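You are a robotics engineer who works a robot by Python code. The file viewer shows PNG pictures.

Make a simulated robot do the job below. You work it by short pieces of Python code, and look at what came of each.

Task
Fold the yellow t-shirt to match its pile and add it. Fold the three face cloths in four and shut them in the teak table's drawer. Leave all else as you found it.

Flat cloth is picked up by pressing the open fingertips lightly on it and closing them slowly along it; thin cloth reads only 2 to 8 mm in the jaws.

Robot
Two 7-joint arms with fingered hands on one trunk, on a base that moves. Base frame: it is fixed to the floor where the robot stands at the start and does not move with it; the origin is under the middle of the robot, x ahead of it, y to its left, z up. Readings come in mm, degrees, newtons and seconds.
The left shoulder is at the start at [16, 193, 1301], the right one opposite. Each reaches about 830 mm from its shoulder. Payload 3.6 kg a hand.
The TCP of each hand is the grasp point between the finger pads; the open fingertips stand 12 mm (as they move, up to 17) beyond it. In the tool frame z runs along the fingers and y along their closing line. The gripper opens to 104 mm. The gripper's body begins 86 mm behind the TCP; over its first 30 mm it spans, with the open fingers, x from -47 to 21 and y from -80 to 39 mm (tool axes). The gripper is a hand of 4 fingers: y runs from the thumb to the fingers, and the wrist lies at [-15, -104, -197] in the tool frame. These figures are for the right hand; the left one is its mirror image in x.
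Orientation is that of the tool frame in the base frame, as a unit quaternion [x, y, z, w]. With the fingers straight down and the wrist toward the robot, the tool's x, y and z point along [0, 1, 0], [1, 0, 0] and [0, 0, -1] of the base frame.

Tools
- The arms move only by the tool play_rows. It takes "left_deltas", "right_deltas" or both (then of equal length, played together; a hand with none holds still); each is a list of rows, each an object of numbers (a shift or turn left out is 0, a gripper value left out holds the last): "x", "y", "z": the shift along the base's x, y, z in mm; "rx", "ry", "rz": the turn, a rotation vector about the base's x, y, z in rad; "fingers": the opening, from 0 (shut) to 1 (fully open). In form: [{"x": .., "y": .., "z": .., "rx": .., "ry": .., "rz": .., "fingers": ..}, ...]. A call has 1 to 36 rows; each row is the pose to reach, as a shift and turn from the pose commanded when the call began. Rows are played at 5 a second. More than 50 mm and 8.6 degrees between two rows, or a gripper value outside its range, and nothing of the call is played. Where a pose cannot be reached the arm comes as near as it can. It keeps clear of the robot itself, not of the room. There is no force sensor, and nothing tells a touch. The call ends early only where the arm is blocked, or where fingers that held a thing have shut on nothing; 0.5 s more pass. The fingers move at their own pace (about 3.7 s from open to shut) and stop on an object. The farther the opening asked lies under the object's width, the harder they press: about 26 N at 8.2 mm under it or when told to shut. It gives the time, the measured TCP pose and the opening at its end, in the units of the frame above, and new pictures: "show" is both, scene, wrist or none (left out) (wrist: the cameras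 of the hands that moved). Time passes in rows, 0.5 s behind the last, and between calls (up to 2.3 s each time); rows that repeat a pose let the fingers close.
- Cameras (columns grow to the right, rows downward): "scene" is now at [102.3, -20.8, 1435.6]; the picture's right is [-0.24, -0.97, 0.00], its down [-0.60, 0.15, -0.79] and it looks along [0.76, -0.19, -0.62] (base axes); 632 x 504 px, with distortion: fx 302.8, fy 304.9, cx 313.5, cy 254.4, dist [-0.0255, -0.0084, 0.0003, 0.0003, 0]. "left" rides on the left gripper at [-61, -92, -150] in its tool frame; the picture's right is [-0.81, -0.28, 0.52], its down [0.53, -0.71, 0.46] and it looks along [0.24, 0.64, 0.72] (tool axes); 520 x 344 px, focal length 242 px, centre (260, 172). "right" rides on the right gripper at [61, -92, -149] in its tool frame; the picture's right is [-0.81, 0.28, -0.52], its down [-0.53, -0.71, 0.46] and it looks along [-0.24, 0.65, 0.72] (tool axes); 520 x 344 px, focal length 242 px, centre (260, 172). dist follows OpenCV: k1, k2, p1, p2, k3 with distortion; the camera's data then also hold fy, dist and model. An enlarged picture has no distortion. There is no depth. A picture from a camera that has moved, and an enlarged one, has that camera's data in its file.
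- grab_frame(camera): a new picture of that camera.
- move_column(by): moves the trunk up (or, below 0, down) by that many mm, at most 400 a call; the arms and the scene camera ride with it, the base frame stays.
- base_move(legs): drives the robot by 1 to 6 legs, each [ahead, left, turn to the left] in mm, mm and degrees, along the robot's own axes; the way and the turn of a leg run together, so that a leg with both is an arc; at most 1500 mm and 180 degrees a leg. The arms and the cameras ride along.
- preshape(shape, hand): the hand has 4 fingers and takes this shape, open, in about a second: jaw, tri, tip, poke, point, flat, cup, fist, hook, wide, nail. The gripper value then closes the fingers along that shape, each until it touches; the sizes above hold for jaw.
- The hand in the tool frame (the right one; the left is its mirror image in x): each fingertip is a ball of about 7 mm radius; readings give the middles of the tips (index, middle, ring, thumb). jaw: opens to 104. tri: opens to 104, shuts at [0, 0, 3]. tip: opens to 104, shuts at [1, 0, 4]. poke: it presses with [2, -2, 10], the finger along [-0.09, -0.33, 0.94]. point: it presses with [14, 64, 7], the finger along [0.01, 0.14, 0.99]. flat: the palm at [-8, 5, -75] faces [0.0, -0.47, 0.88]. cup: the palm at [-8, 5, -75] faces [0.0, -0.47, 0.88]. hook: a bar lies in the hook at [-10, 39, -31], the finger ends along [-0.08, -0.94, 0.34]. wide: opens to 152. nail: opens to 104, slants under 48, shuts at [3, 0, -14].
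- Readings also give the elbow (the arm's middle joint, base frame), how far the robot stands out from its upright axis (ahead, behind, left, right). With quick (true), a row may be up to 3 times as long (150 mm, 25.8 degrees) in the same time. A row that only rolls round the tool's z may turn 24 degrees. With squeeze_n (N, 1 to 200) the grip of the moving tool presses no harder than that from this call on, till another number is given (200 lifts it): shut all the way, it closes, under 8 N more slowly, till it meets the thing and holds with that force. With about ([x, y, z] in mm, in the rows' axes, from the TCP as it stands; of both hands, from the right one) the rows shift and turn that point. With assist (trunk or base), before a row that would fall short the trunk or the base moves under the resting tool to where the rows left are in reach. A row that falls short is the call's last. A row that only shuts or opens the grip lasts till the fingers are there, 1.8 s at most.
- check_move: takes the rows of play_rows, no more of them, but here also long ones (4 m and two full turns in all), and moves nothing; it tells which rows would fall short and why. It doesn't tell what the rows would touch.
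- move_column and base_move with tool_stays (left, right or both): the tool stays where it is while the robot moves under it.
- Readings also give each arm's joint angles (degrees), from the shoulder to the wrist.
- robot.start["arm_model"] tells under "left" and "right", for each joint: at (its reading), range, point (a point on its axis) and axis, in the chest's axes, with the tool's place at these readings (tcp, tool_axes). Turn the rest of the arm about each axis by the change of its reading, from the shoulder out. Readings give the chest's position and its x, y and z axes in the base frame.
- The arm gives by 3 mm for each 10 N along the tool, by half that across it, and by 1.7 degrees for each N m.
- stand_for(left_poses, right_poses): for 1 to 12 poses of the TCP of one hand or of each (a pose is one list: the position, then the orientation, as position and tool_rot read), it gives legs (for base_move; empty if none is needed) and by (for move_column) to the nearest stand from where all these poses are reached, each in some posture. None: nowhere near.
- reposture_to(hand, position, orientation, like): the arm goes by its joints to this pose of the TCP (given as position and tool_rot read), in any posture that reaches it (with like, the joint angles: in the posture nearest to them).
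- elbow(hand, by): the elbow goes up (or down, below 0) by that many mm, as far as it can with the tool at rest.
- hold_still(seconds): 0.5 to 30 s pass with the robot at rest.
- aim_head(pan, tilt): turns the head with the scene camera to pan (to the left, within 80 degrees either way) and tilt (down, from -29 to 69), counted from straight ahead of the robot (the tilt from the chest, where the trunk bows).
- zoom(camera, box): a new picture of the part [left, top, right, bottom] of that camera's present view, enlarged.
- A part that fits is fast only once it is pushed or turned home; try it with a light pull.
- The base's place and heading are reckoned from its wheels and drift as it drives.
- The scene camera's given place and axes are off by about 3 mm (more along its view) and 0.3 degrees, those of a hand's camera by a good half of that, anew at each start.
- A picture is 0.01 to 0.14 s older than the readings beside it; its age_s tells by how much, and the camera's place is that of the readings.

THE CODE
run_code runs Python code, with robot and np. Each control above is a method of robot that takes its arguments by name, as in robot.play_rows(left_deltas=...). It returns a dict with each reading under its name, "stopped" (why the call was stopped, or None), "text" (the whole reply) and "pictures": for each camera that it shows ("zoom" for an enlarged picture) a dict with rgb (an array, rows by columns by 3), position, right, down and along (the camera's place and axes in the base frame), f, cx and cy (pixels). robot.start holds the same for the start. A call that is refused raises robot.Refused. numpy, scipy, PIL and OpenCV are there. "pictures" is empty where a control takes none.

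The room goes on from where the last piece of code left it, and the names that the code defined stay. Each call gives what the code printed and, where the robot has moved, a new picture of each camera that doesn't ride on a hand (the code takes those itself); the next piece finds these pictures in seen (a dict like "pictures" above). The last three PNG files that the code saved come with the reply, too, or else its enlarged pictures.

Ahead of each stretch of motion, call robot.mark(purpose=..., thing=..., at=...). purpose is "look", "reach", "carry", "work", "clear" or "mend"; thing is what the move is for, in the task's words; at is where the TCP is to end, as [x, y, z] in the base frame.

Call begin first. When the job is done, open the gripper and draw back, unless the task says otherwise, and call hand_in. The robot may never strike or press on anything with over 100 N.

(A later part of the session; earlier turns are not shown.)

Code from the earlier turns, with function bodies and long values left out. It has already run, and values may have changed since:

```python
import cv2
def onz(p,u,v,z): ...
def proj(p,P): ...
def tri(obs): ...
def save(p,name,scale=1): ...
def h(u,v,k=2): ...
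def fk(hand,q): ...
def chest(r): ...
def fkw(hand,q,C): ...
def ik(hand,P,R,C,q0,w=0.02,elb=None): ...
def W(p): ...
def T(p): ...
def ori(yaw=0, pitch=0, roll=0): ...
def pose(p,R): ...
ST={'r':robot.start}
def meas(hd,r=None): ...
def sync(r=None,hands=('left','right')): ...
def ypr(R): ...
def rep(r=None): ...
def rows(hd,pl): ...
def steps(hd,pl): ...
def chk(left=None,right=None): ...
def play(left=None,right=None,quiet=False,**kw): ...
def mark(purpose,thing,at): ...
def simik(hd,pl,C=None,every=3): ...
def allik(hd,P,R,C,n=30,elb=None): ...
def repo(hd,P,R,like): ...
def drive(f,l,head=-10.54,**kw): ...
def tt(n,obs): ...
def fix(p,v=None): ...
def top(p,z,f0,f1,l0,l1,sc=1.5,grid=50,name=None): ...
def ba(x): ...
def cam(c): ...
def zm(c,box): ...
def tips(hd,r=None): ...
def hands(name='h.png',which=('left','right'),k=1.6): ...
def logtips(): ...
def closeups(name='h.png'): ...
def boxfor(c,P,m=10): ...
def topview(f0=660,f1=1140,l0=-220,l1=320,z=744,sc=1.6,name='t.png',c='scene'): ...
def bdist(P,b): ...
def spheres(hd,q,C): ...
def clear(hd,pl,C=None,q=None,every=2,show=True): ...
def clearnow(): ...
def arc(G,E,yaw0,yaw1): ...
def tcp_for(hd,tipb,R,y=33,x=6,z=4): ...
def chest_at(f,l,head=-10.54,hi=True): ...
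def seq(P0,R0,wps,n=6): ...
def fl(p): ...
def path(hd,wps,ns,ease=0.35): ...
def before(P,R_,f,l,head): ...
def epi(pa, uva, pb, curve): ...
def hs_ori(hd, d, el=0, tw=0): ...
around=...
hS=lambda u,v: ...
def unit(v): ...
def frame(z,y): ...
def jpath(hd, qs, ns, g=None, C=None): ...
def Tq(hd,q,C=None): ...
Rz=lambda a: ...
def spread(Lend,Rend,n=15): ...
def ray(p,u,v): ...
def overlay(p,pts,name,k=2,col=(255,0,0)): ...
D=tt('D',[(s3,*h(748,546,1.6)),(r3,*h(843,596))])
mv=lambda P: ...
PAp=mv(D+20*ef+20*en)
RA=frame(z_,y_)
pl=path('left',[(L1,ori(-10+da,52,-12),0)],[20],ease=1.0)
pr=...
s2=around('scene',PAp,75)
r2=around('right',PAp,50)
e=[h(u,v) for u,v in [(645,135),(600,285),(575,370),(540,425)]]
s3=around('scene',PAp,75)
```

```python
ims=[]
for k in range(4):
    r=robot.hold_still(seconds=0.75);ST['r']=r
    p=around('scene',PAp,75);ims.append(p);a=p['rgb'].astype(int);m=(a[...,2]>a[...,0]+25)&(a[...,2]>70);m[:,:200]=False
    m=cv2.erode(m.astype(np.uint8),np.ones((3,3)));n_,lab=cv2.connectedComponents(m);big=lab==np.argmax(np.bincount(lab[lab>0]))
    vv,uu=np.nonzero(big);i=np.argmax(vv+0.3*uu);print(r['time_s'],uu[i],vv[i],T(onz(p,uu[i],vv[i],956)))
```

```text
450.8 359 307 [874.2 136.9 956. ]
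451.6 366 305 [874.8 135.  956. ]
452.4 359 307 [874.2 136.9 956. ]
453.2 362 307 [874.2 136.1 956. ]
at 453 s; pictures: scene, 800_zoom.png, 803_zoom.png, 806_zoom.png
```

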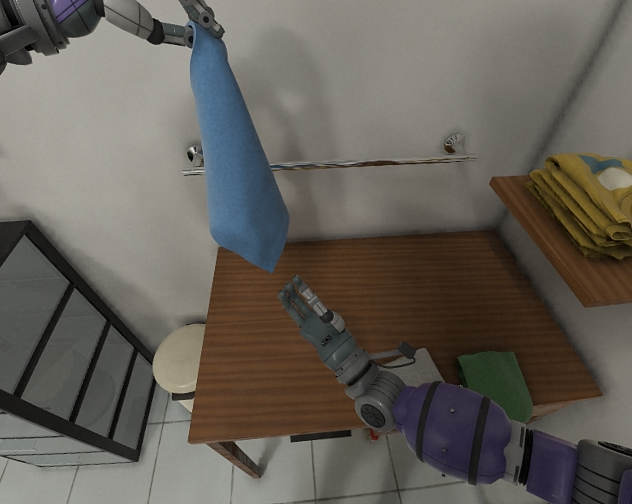

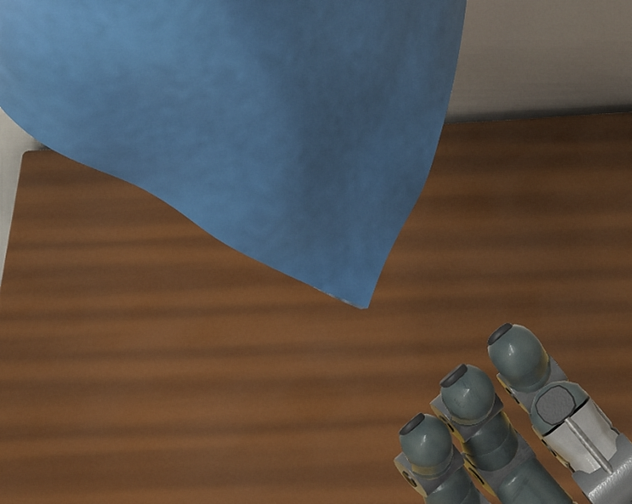

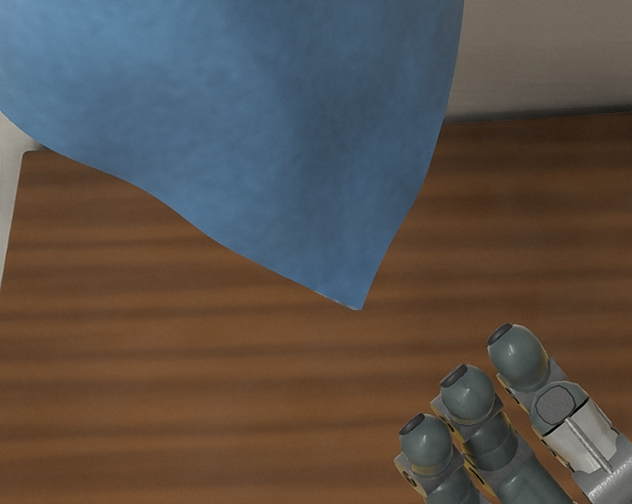

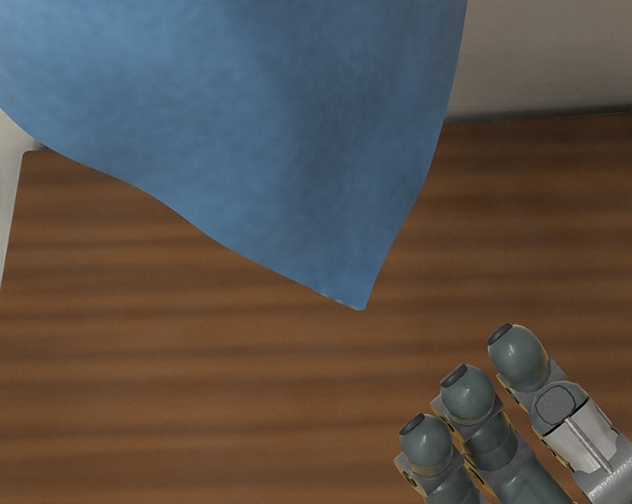

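```python
RA=Rz(7)@RA;z_=RA[:,2];PA=np.array([885.5,140,981.])
pr=path('right',[(PA-z_*50,RA,0.23),(PA,RA,0.23)],[4,5],ease=0.6)
t_=chk(None,pr);clear('right',pr,every=1)
if 'every row' in t_:
    play(None,pr);save(around('right',PA,42),'h.png',1.6);save(around('scene',PA,70),'s.png',1.4)
```

```text
right rows 9 max step (np.float64(14.2), np.float64(1.8))
every row is in reach
right ikerr 0.0 q [ 51  22 -76  78  48  42 156] elb [ 584. -201.  991.] {'table': (23, 'wrist', 3)}
t 455.5 stopped None base [398.2  96.8] -14.9 chest [ 427.3   97.  1251.5] out [580.0, 260.0, 530.0, 360.0]
  left [ 945.9  174.  1285.5] err [ 0.9 -1.   0.5] ypr [-52.1  51.8 -11.8] w 0.0 elb [ 634.4  548.3 1256. ] q [113  66 -79 104 150 -22 -46]
  right [884.9 141.2 982.3] err [-0.6  1.2  1.3] ypr [ 34.1 -31.1 164.5] w 23.9 elb [ 581.4 -200.   990. ] q [ 51  22 -75  79  48  41 156]
at 455 s; pictures: scene, h.png, s.png
```

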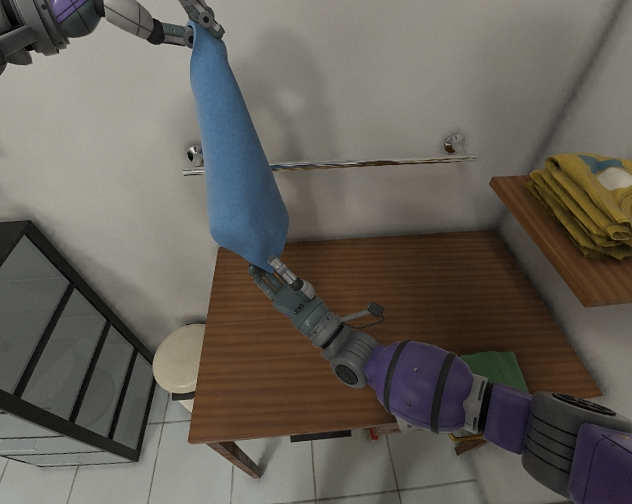

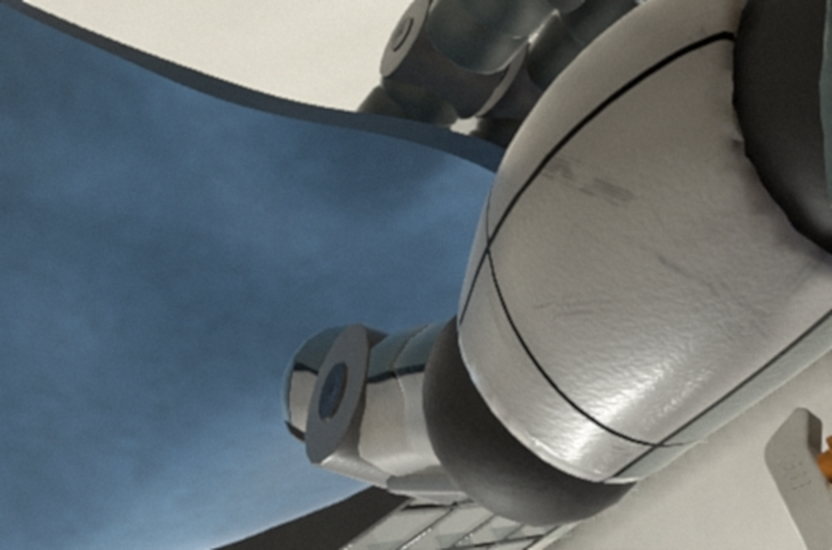

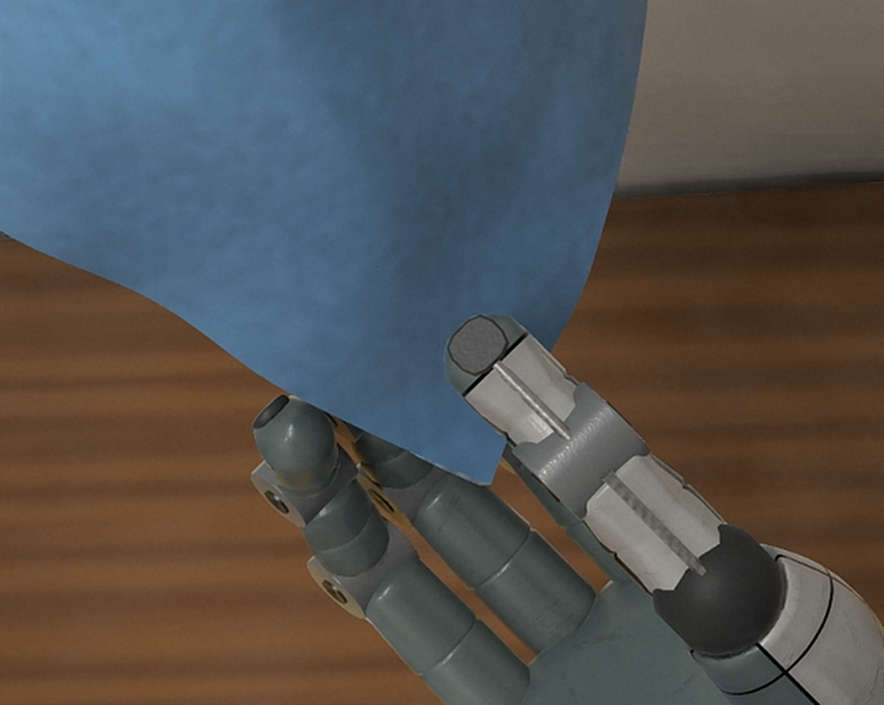

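```python
mark('work','blue face cloth',PA);play(None,[(PA,RA,0.0)]);save(around('scene',PA,70),'s.png',1.2)
RM=frame((0.1,1,0.0),(1,-0.1,0));RE=ori(48,50,0)
pr=path('right',[((880,70,1025),RM,0),((892,60,1100),RE,0),((892,60,1100),RE,0)],[12,13,7],ease=0.8)
pl=path('left',[((935,275,1200),ori(-58,50,-12),0),((915,335,1065),ori(-66,48,-12),0),((895,270,920),ori(-66,46,-18),0),((885,185,860),ori(-62,44,-25),0.05),((865,215,858),None,0.24),((835,265,880),ori(-50,40,-35),0.24)],[7,6,6,6,3,4],ease=0.8)
print([round(float(np.linalg.norm(a[0]-b[0]))) for a,b in zip(pl,pr)])
t_=chk(pl,pr);clear('right',pr);clear('left',pl);simik('right',pr,every=4)
```

```text
t 457.2 stopped None base [398.2  96.8] -14.9 chest [ 427.3   97.  1251.5] out [580.0, 260.0, 530.0, 360.0]
  left [ 945.9  174.  1285.6] err [ 0.9 -1.   0.6] ypr [-52.1  51.8 -11.8] w 0.0 elb [ 634.4  548.3 1257. ] q [113  66 -79 104 150 -22 -46]
  right [885.  140.9 982.1] err [-0.5  0.9  1.1] ypr [ 34.1 -31.1 164.5] w 0.0 elb [ 581.4 -200.   990. ] q [ 51  22 -75  79  48  41 156]
[307, 300, 292, 284, 278, 274, 272, 270, 269, 271, 272, 273, 271, 266, 260, 256, 254, 255, 258, 261, 262, 264, 267, 269, 271, 274, 281, 289, 294, 299, 304, 306]
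left rows 32 max step (np.float64(30.0), np.float64(2.5))
right rows 32 max step (np.float64(9.2), np.float64(6.9))
every row is in reach
right ikerr 0.0 q [ 81  55 -75 123  -2 -13  73] elb [ 592. -350. 1152.] {'shelf': (24, 'fore', 16)}
left ikerr 0.0 q [ 44  57 -51  74 162 -61 -92] elb [ 571.  528. 1077.] {}
0 [ 51.  24. -75.  79.  46.  39. 152.] 0.0 elb [ 583.1 -208.5  994.1]
4 [ 52.  33. -71.  89.  40.  28. 135.] 0.0 elb [ 574.6 -252.6 1013.5]
8 [ 51.  41. -63. 100.  35.  15. 120.] 0.0 elb [ 556.1 -293.4 1035. ]
12 [ 50.  46. -56. 109.  25.   2. 107.] 0.0 elb [ 545.4 -312.8 1048.4]
16 [ 58.  50. -59. 114.  15.  -3.  97.] 0.0 elb [ 560.8 -330.  1080.3]
20 [ 70.  54. -66. 118.   7.  -8.  86.] 0.0 elb [ 578.8 -343.7 1120.4]
24 [ 81.  55. -74. 123.  -2. -13.  73.] 0.0 elb [ 591.4 -349.6 1151.7]
28 [ 81.  55. -74. 123.  -2. -13.  73.] 0.0 elb [ 591.4 -349.6 1151.7]
31 [ 81.  55. -74. 123.  -2. -13.  73.] 0.0 elb [ 591.4 -349.6 1151.7]
at 458 s; pictures: scene, s.png
```

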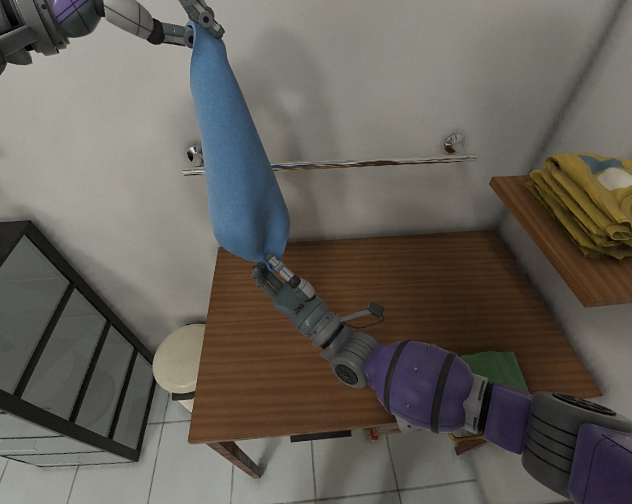

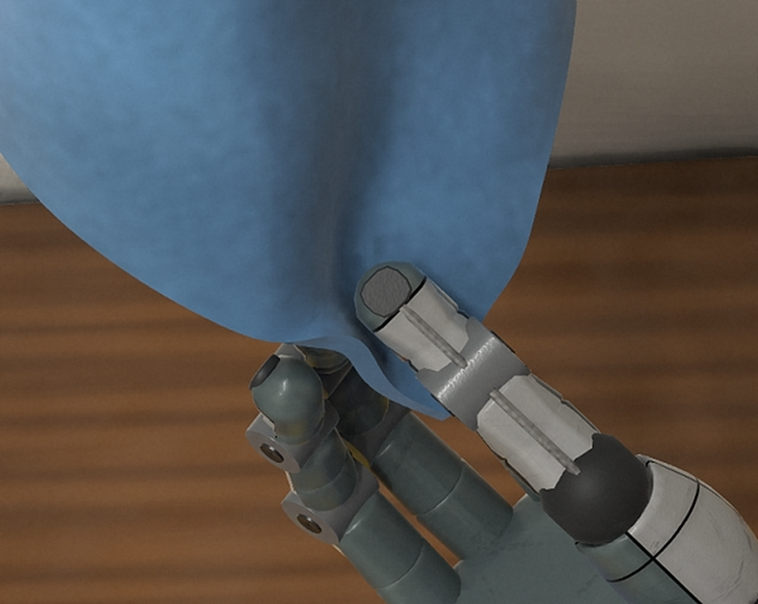

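```python
RM=frame((0.2,1,0.0),(1,-0.2,0));RE=ori(42,50,0)
pr=path('right',[((875,105,1025),RM,0),((890,85,1100),RE,0),((890,85,1100),RE,0)],[12,13,8],ease=0.8)
pl=path('left',[((935,290,1210),ori(-58,50,-12),0),((915,365,1075),ori(-66,48,-12),0),((893,300,925),ori(-66,46,-18),0),((883,212,862),ori(-62,44,-25),0.05),((872,222,858),None,0.24),((830,285,885),ori(-50,40,-35),0.24)],[7,6,6,6,3,5],ease=0.8)
print([round(float(np.linalg.norm(a[0]-b[0]))) for a,b in zip(pl,pr)])
t_=chk(pl,pr);b_,_=clear('right',pr);clear('left',pl)
if 'every row' in t_ and b_['shelf'][0]>40:
    mark('work','blue face cloth',pr[-1][0]);play(pl,pr);hands()
```

```text
[308, 302, 294, 287, 282, 278, 274, 271, 269, 269, 270, 271, 269, 264, 258, 253, 251, 253, 257, 259, 261, 263, 265, 268, 270, 272, 276, 279, 282, 286, 291, 297, 300]
left rows 33 max step (np.float64(31.0), np.float64(2.0))
right rows 33 max step (np.float64(8.2), np.float64(6.9))
every row is in reach
right ikerr 0.0 q [ 71  48 -66 127   2 -28  63] elb [ 600. -324. 1110.] {'shelf': (46, 'fore', 20)}
left ikerr 0.0 q [ 42  58 -49  74 162 -64 -92] elb [ 564.  535. 1082.] {}
t 466.7 stopped None base [398.2  96.8] -14.9 chest [ 427.    96.9 1252.4] out [530.0, 260.0, 500.0, 480.0]
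  left [830.8 284.2 885.6] err [ 0.8 -0.8  0.6] ypr [-50.   40.  -34.8] w 25.8 elb [ 540.9  509.5 1040. ] q [ 30  49 -23  74 141 -70 -80]
  right [ 890.2   85.5 1100.9] err [0.2 0.5 0.9] ypr [41.9 50.3  0.1] w 0.0 elb [ 596.8 -321.2 1103. ] q [ 69  47 -63 126   4 -27  59]
at 467 s; pictures: scene, h.png
```

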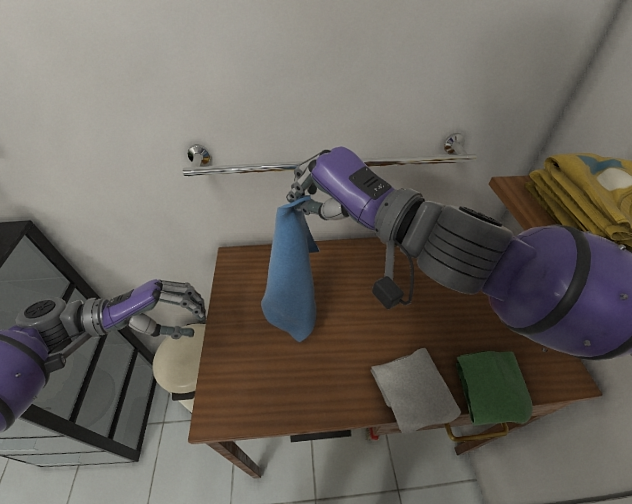

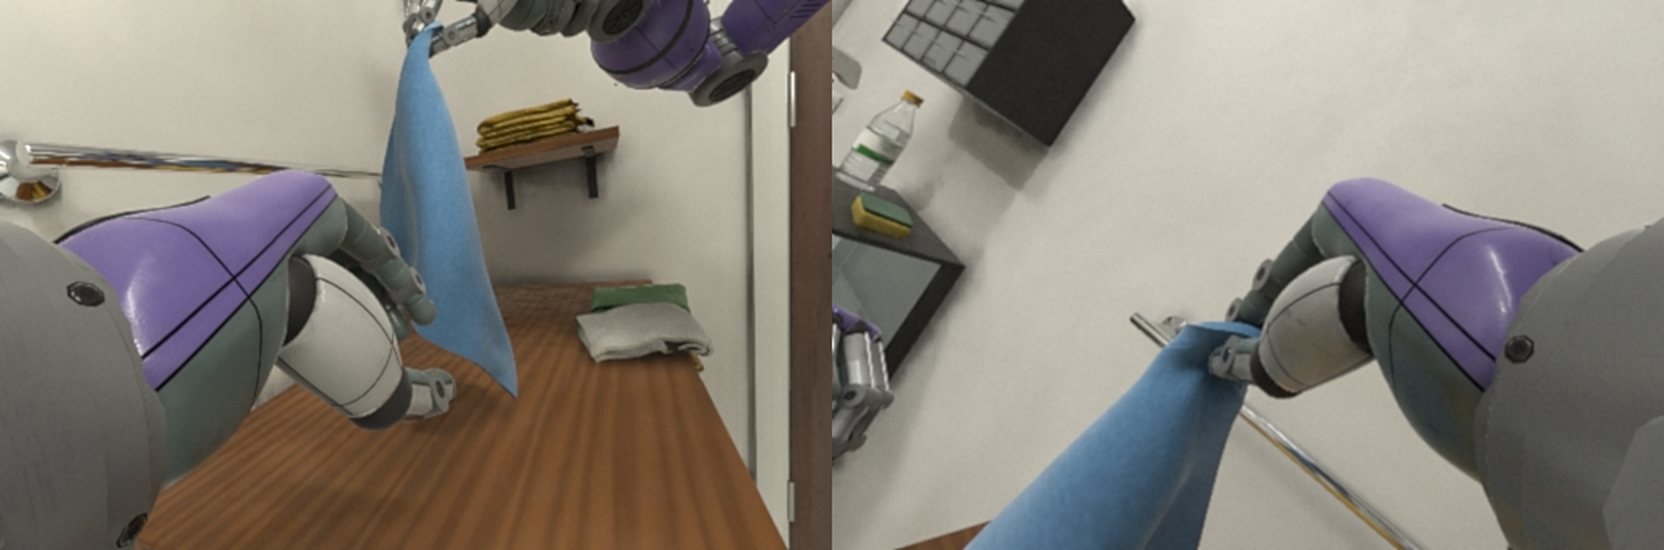

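```python
s2=around('scene',(900,100,890),135);l2=around('left',(900,110,900),110);save(s2,'s.png',2);save(l2,'h.png',2.4)
```

```text
at 468 s; pictures: s.png, h.png
```

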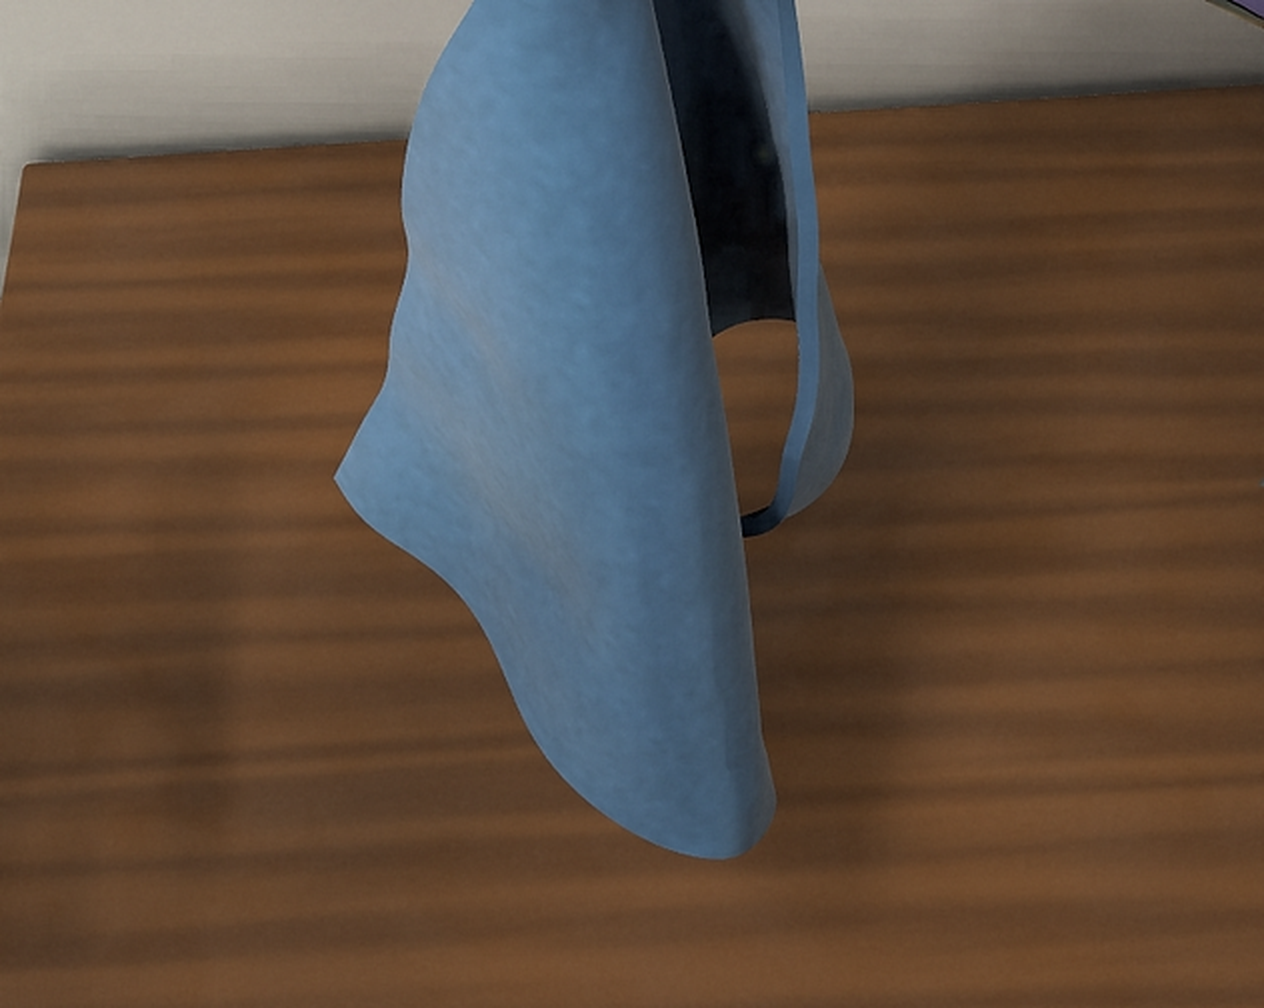

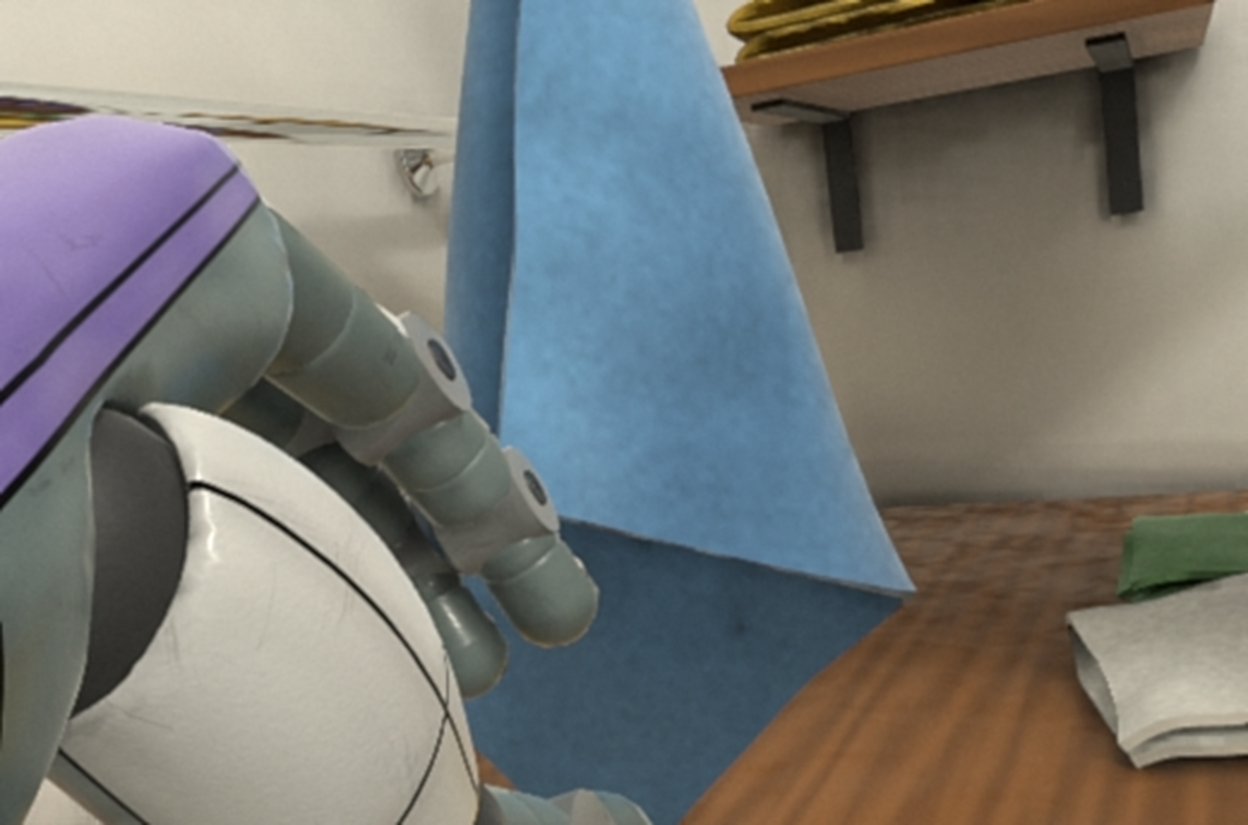

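```python
r=robot.hold_still(seconds=4);ST['r']=r
s2=around('scene',(895,130,900),90);l2=around('left',(895,130,905),75)
r=robot.hold_still(seconds=0.5);ST['r']=r
s3=around('scene',(895,130,900),90)
save(s2,'s.png',1.6);save(l2,'h.png',2);save(s3,'t.png',1.6)
```

```text
at 475 s; pictures: scene, s.png, h.png, t.png
```

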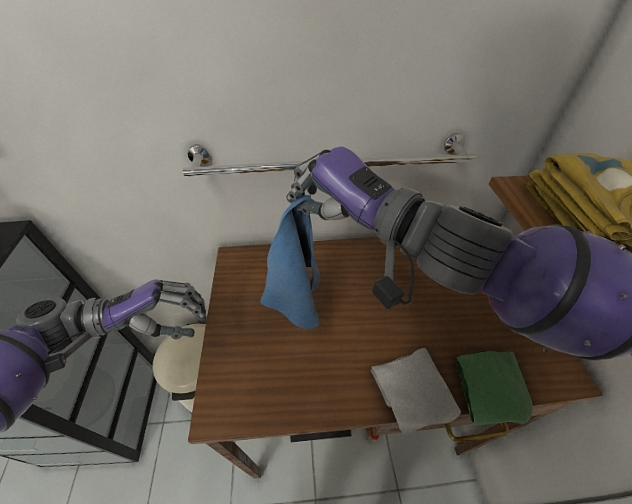

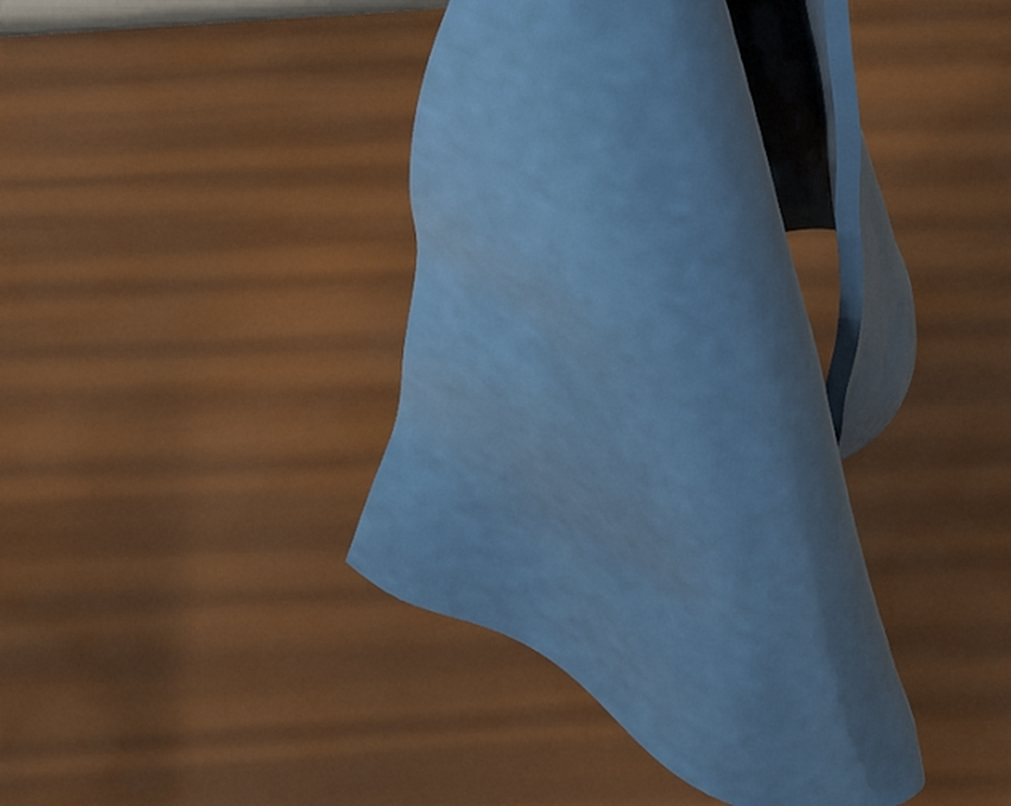

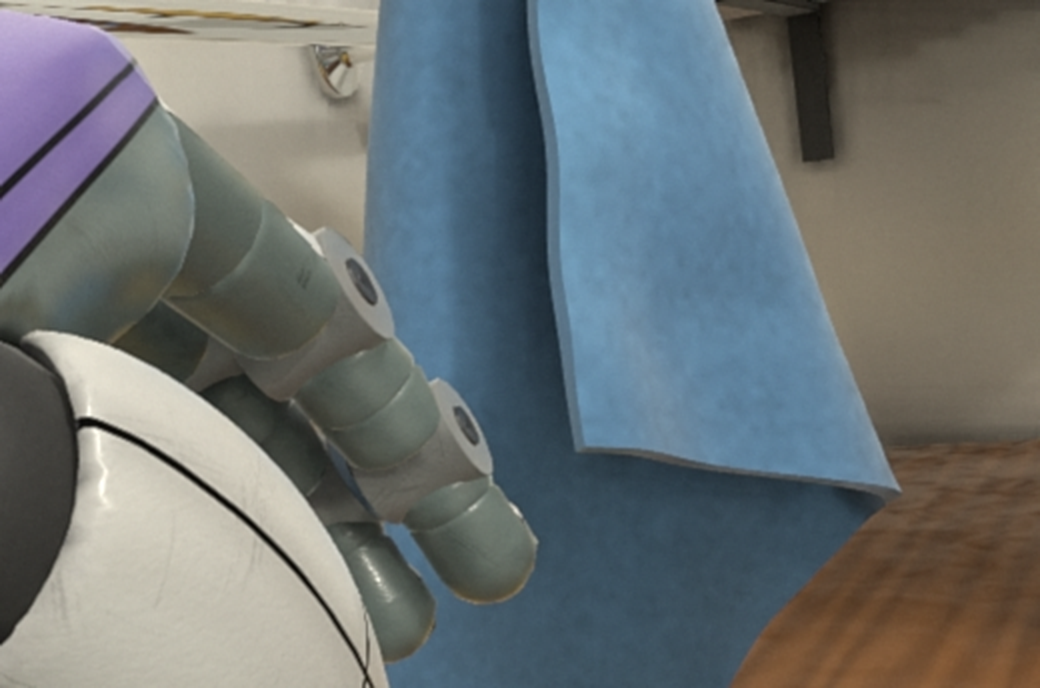

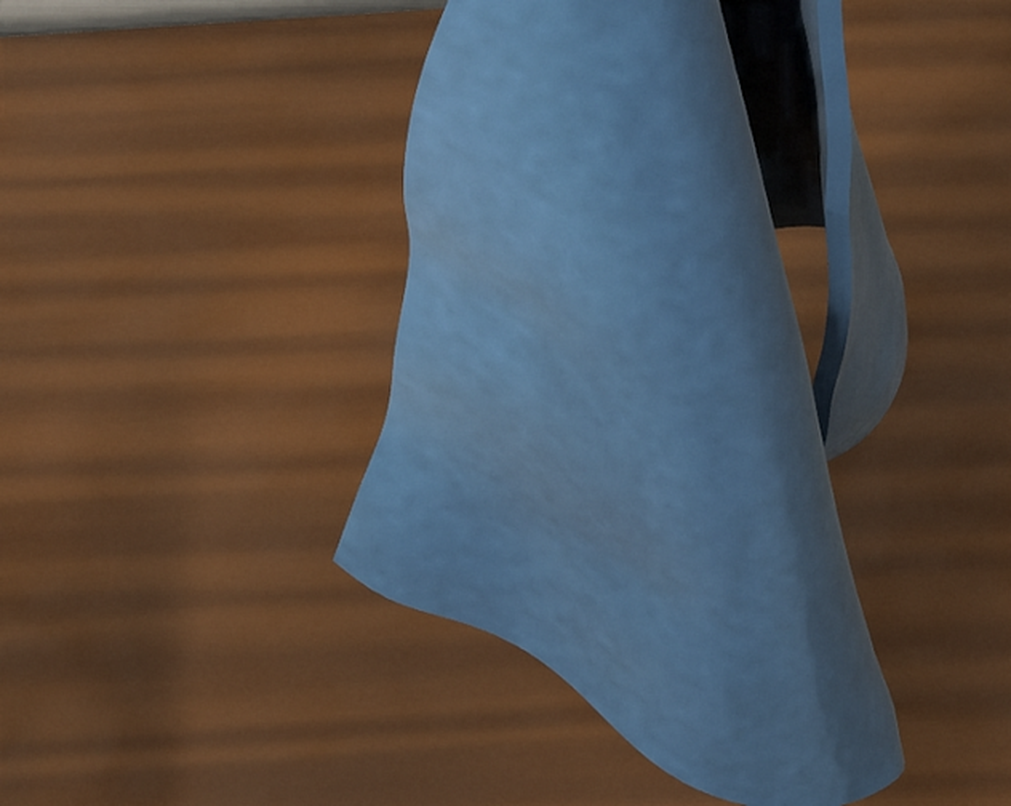

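```python
A=tt('A',[(s2,*h(346,561,1.6)),(l2,*h(578,450))])
e=[h(u,v) for u,v in [(578,450),(567,370),(556,280),(552,180),(545,100),(532,40)]]
for uv in [(370,495),(398,415),(408,320),(417,240)]: print('AB',epi(s2,h(*uv,1.6),l2,e))
e=[h(u,v) for u,v in [(578,450),(640,453),(720,469),(800,479),(898,492)]]
for uv in [(400,599),(470,622),(550,660),(620,725)]: print('AD',epi(s2,h(*uv,1.6),l2,e))
```

```text
A [861.7 163.9 888.5] [1.2 1.2]
AB (array([865.6, 157.3, 902.7]), 0.0)
AB (array([868.4, 149.5, 923.9]), 0.1)
AB (array([868. , 144.3, 952.8]), 0.1)
AB (array([870.2, 140.5, 972.3]), 0.0)
AD (array([852.9, 153.2, 885.4]), 0.0)
AD (array([849.7, 140.2, 880.6]), 0.0)
AD (array([843.6, 125.2, 874.6]), 0.0)
AD (array([831.5, 112.2, 868.9]), 0.0)
at 475 s; pictures: none, as the robot has not moved
```

```python
PA=np.array([857.5,139.5,901.5]);y_=unit((0.96,-0.16,-0.2));z_=unit(np.array([-0.2,-0.96,-0.15]));z_=unit(z_-y_*(z_@y_));RA=frame(z_,y_)
pl=path('left',[(PA-z_*55,RA,0.23),(PA,RA,0.23)],[9,5],ease=0.6)
t_=chk(pl);clear('left',pl)
if 'every row' in t_:
    mark('reach','blue face cloth',PA);play(pl);save(around('left',PA,42),'h.png',1.6);save(around('scene',PA,70),'s.png',1.4)
```

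```text
left rows 14 max step (np.float64(13.8), np.float64(8.0))
every row is in reach
left ikerr 0.0 q [ 40  49 -51  93 144 -24  -8] elb [ 569.  501. 1044.] {}
t 479.0 stopped None base [398.2  96.8] -14.9 chest [ 427.2   96.9 1251.9] out [530.0, 260.0, 480.0, 480.0]
  left [858.3 138.2 902.1] err [ 0.8 -1.3  0.6] ypr [ -9.6 -11.5 -80.9] w 25.8 elb [ 559.3  492.6 1030. ] q [ 36  46 -43  93 132 -27   0]
  right [ 890.2   85.5 1101. ] err [0.2 0.5 1. ] ypr [41.9 50.3  0.1] w 0.0 elb [ 597.8 -321.1 1102. ] q [ 69  47 -63 126   4 -28  59]
at 479 s; pictures: scene, h.png, s.png
```

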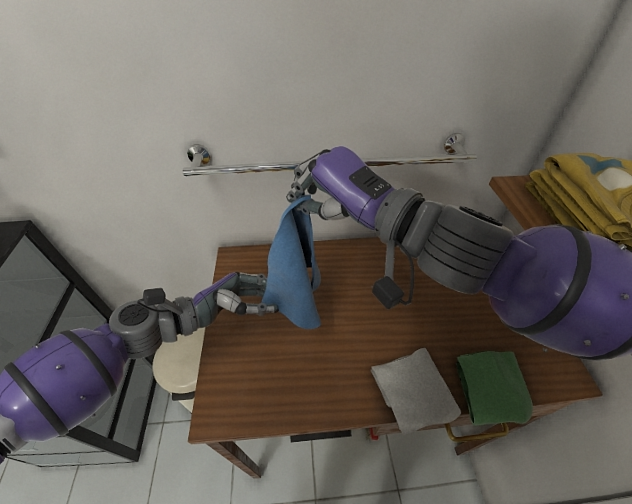

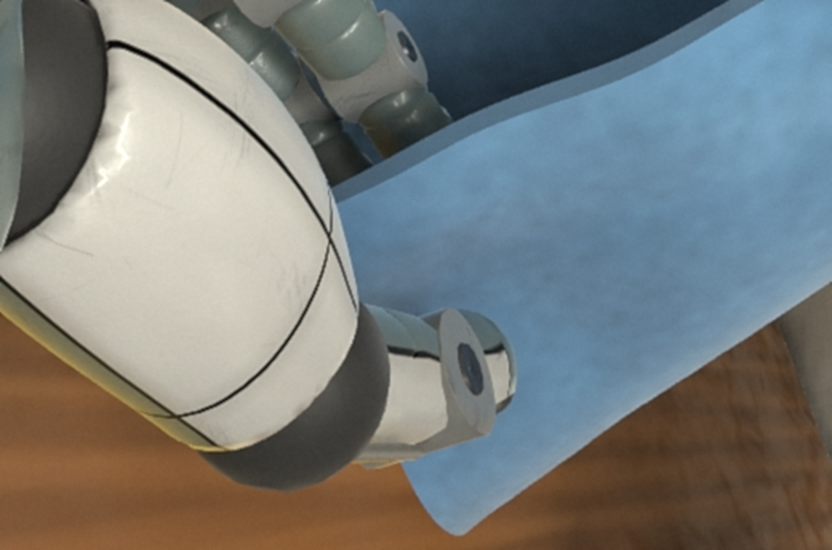

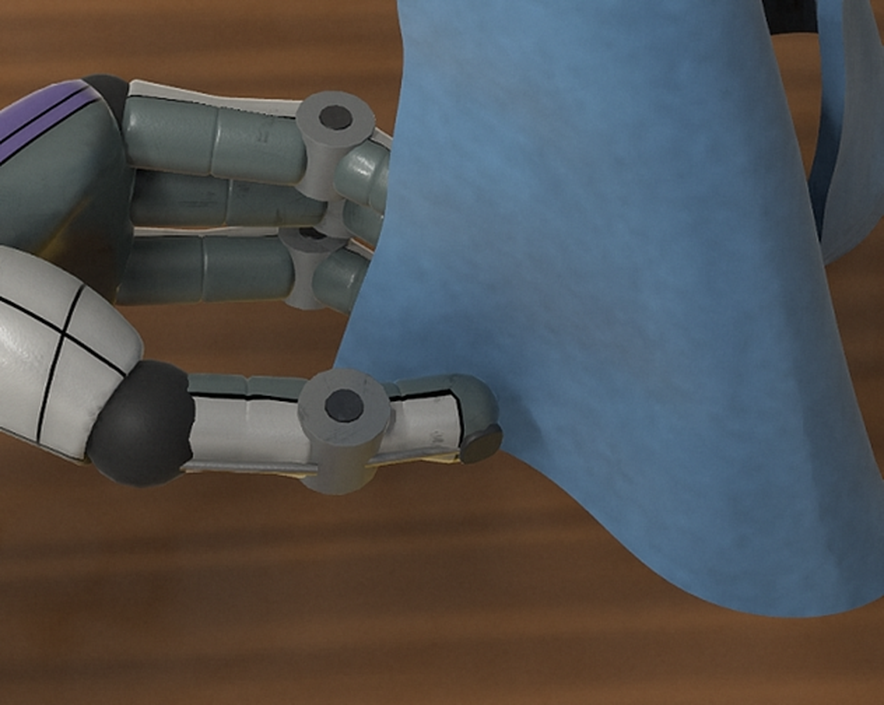

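```python
mark('work','blue face cloth',PA);play([(PA,RA,0.0)]);save(around('scene',PA,70),'s.png',1.2)
RLs=ori(-24,52,-8);RRs=ori(18,46,0)
pl,pr=spread((828,231,996),(828,21,996),16)
t_=chk(pl,pr);b_,_=clear('right',pr);clear('left',pl);simik('left',pl)
```

```text
t 481.1 stopped None base [398.2  96.8] -14.9 chest [ 427.2   97.  1251.9] out [530.0, 260.0, 480.0, 480.0]
  left [858.3 138.6 902.4] err [ 0.8 -0.9  0.9] ypr [ -9.6 -11.5 -80.9] w 0.0 elb [ 559.3  492.6 1030. ] q [ 36  46 -43  93 132 -27   0]
  right [ 890.2   85.5 1101. ] err [0.2 0.5 1. ] ypr [41.9 50.3  0.1] w 0.0 elb [ 596.8 -321.2 1102. ] q [ 69  47 -63 126   4 -28  59]
left rows 16 max step (np.float64(11.5), np.float64(7.5))
right rows 16 max step (np.float64(11.7), np.float64(2.0))
every row is in reach
right ikerr 0.0 q [ 36  47 -56 137 -33 -50  70] elb [ 492. -313. 1027.] {'shelf': (53, 'fore', 0)}
left ikerr 0.0 q [ 21  75 -46 133 109  36 -52] elb [ 503.  582. 1146.] {}
0 [ 35.  48. -43.  94. 132. -26.  -1.] 0.0 elb [ 554.2  497.9 1032.6]
3 [ 31.  53. -40. 103. 126. -17.  -6.] 0.0 elb [ 537.   521.7 1051.4]
6 [ 27.  62. -40. 114. 118.  -2. -13.] 0.0 elb [ 519.8  550.8 1085.7]
9 [ 26.  71. -45. 124. 116.  16. -28.] 0.0 elb [ 513.9  572.6 1126.4]
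12 [ 23.  75. -47. 131. 112.  30. -43.] 0.0 elb [ 507.7  580.4 1144.1]
15 [ 22.  76. -47. 133. 109.  36. -52.] 0.0 elb [ 504.9  582.1 1147.7]
at 481 s; pictures: scene, s.png
```

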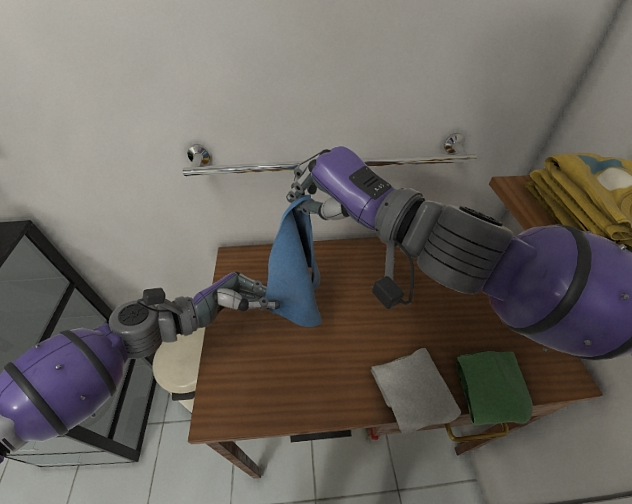

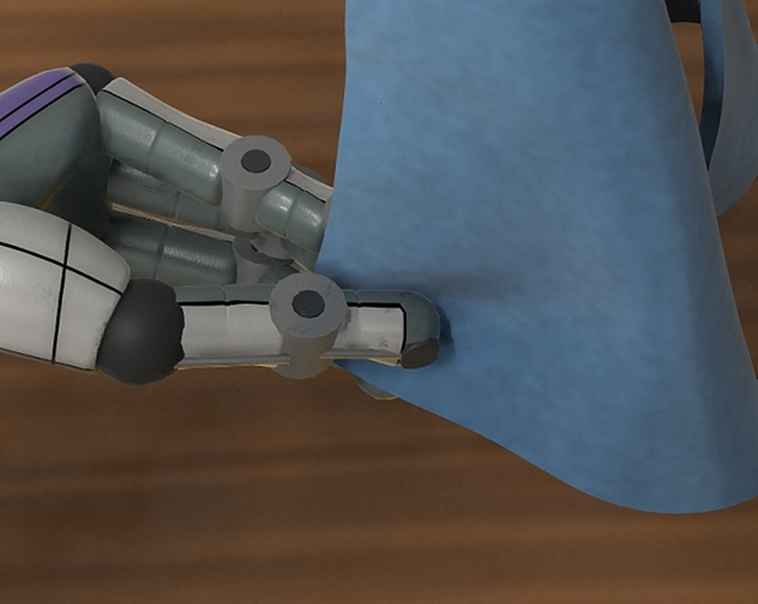

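```python
mark('work','blue face cloth',(828,126,996));play(pl,pr)
```

```text
t 485.1 stopped None base [398.2  96.8] -14.9 chest [ 427.1   97.  1252.1] out [460.0, 260.0, 560.0, 480.0]
  left [829.1 229.6 996.8] err [ 1.1 -1.4  0.8] ypr [-24.3  52.1  -7.6] w 0.0 elb [ 509.1  582.  1150. ] q [ 26  76 -51 133 109  37 -52]
  right [827.8  21.9 996.9] err [-0.2  0.9  0.9] ypr [18.  45.9  0. ] w 0.0 elb [ 490.1 -310.6 1024. ] q [ 35  46 -55 137 -32 -50  68]
at 485 s; pictures: scene
```

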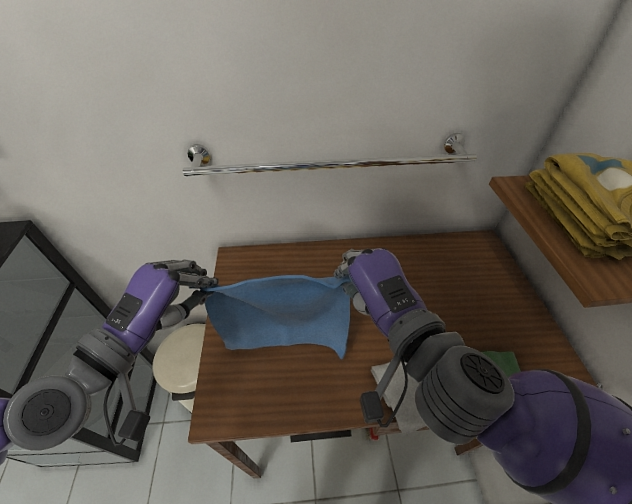

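```python
a,b=hands();s2=around('scene',(835,125,860),150);save(s2,'s.png',1.5)
```

```text
at 487 s; pictures: h.png, s.png
```

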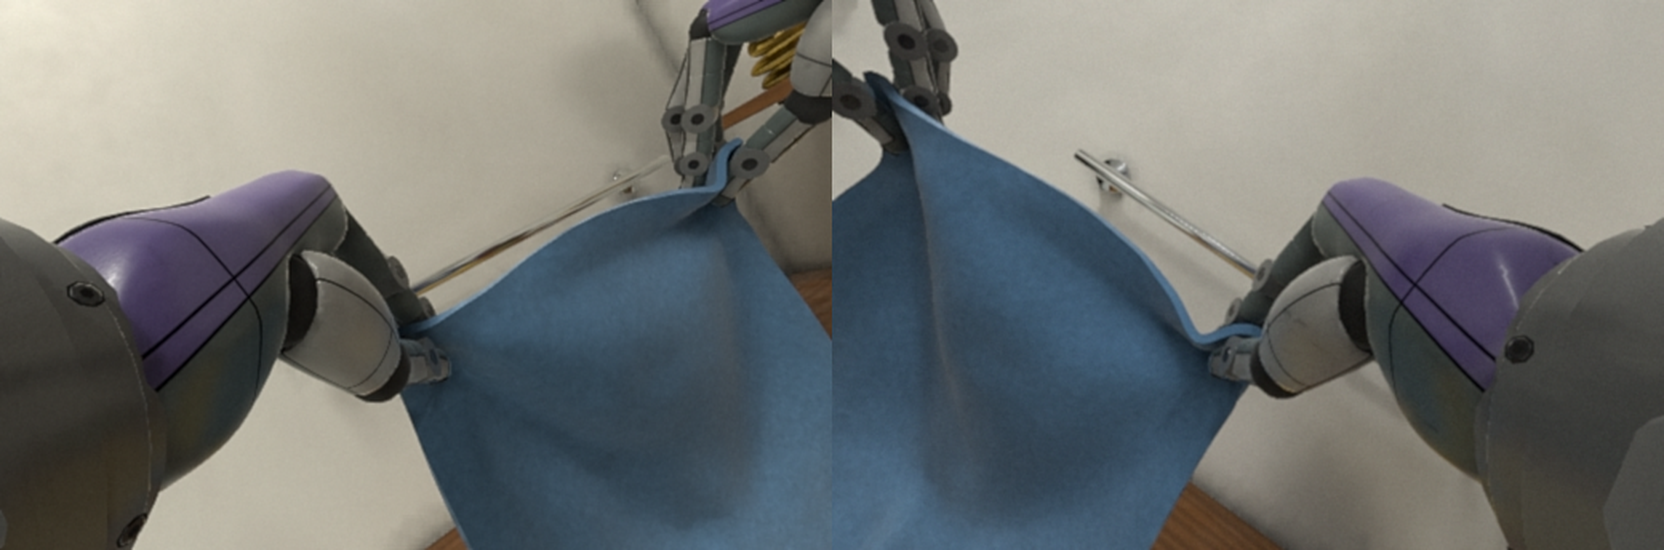

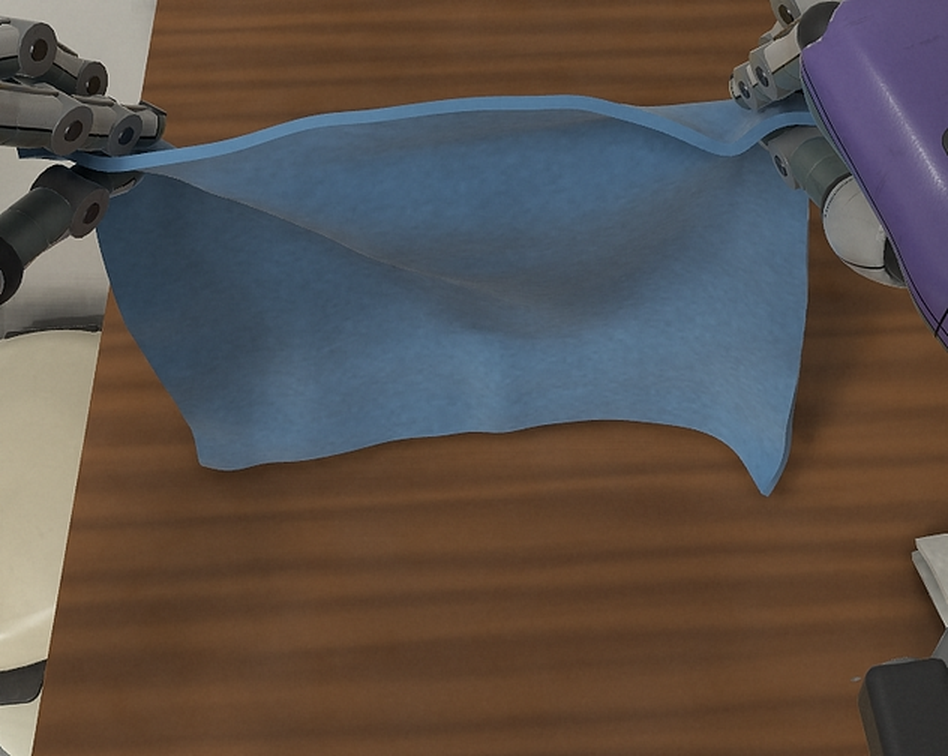

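```python
fz=[(854,964),(916,900),(1036,816)];ns=[4,5,8]
pl=path('left',[((f,234,z),ori(-22,p,-5),0) for (f,z),p in zip(fz,(49,42,34))],ns,ease=0.5)
pr=path('right',[((f,18,z),ori(18,p,0),0) for (f,z),p in zip(fz,(44,40,34))],ns,ease=0.5)
t_=chk(pl,pr);clear('right',pr);clear('left',pl)
if 'every row' in t_:
    mark('work','blue face cloth',(1036,126,816));play(pl,pr);hands();q=topview(760,1100,-50,300,744,2.4)
```

```text
left rows 17 max step (np.float64(21.3), np.float64(1.4))
right rows 17 max step (np.float64(21.3), np.float64(0.8))
every row is in reach
right ikerr 0.0 q [ 56  20 -59  67 -27 -16  73] elb [ 615. -194. 1010.] {'shelf': (64, 'elbow', 16)}
left ikerr 0.0 q [ 53  38 -56  71 124   4 -67] elb [ 626.  450. 1035.] {}
t 491.6 stopped None base [398.2  96.8] -14.9 chest [ 427.3   97.  1252.2] out [670.0, 260.0, 440.0, 350.0]
  left [1037.3  233.1  817.1] err [ 1.3 -0.9  1.1] ypr [-22.4  34.1  -4.6] w 0.0 elb [ 627.4  449.3 1036. ] q [ 53  38 -56  71 124   4 -67]
  right [1035.9   18.9  817.1] err [-0.1  0.9  1.1] ypr [18.1 34.3 -0.1] w 0.0 elb [ 612.7 -193.2 1009. ] q [ 56  20 -58  67 -27 -16  72]
at 492 s; pictures: scene, h.png, t.png
```

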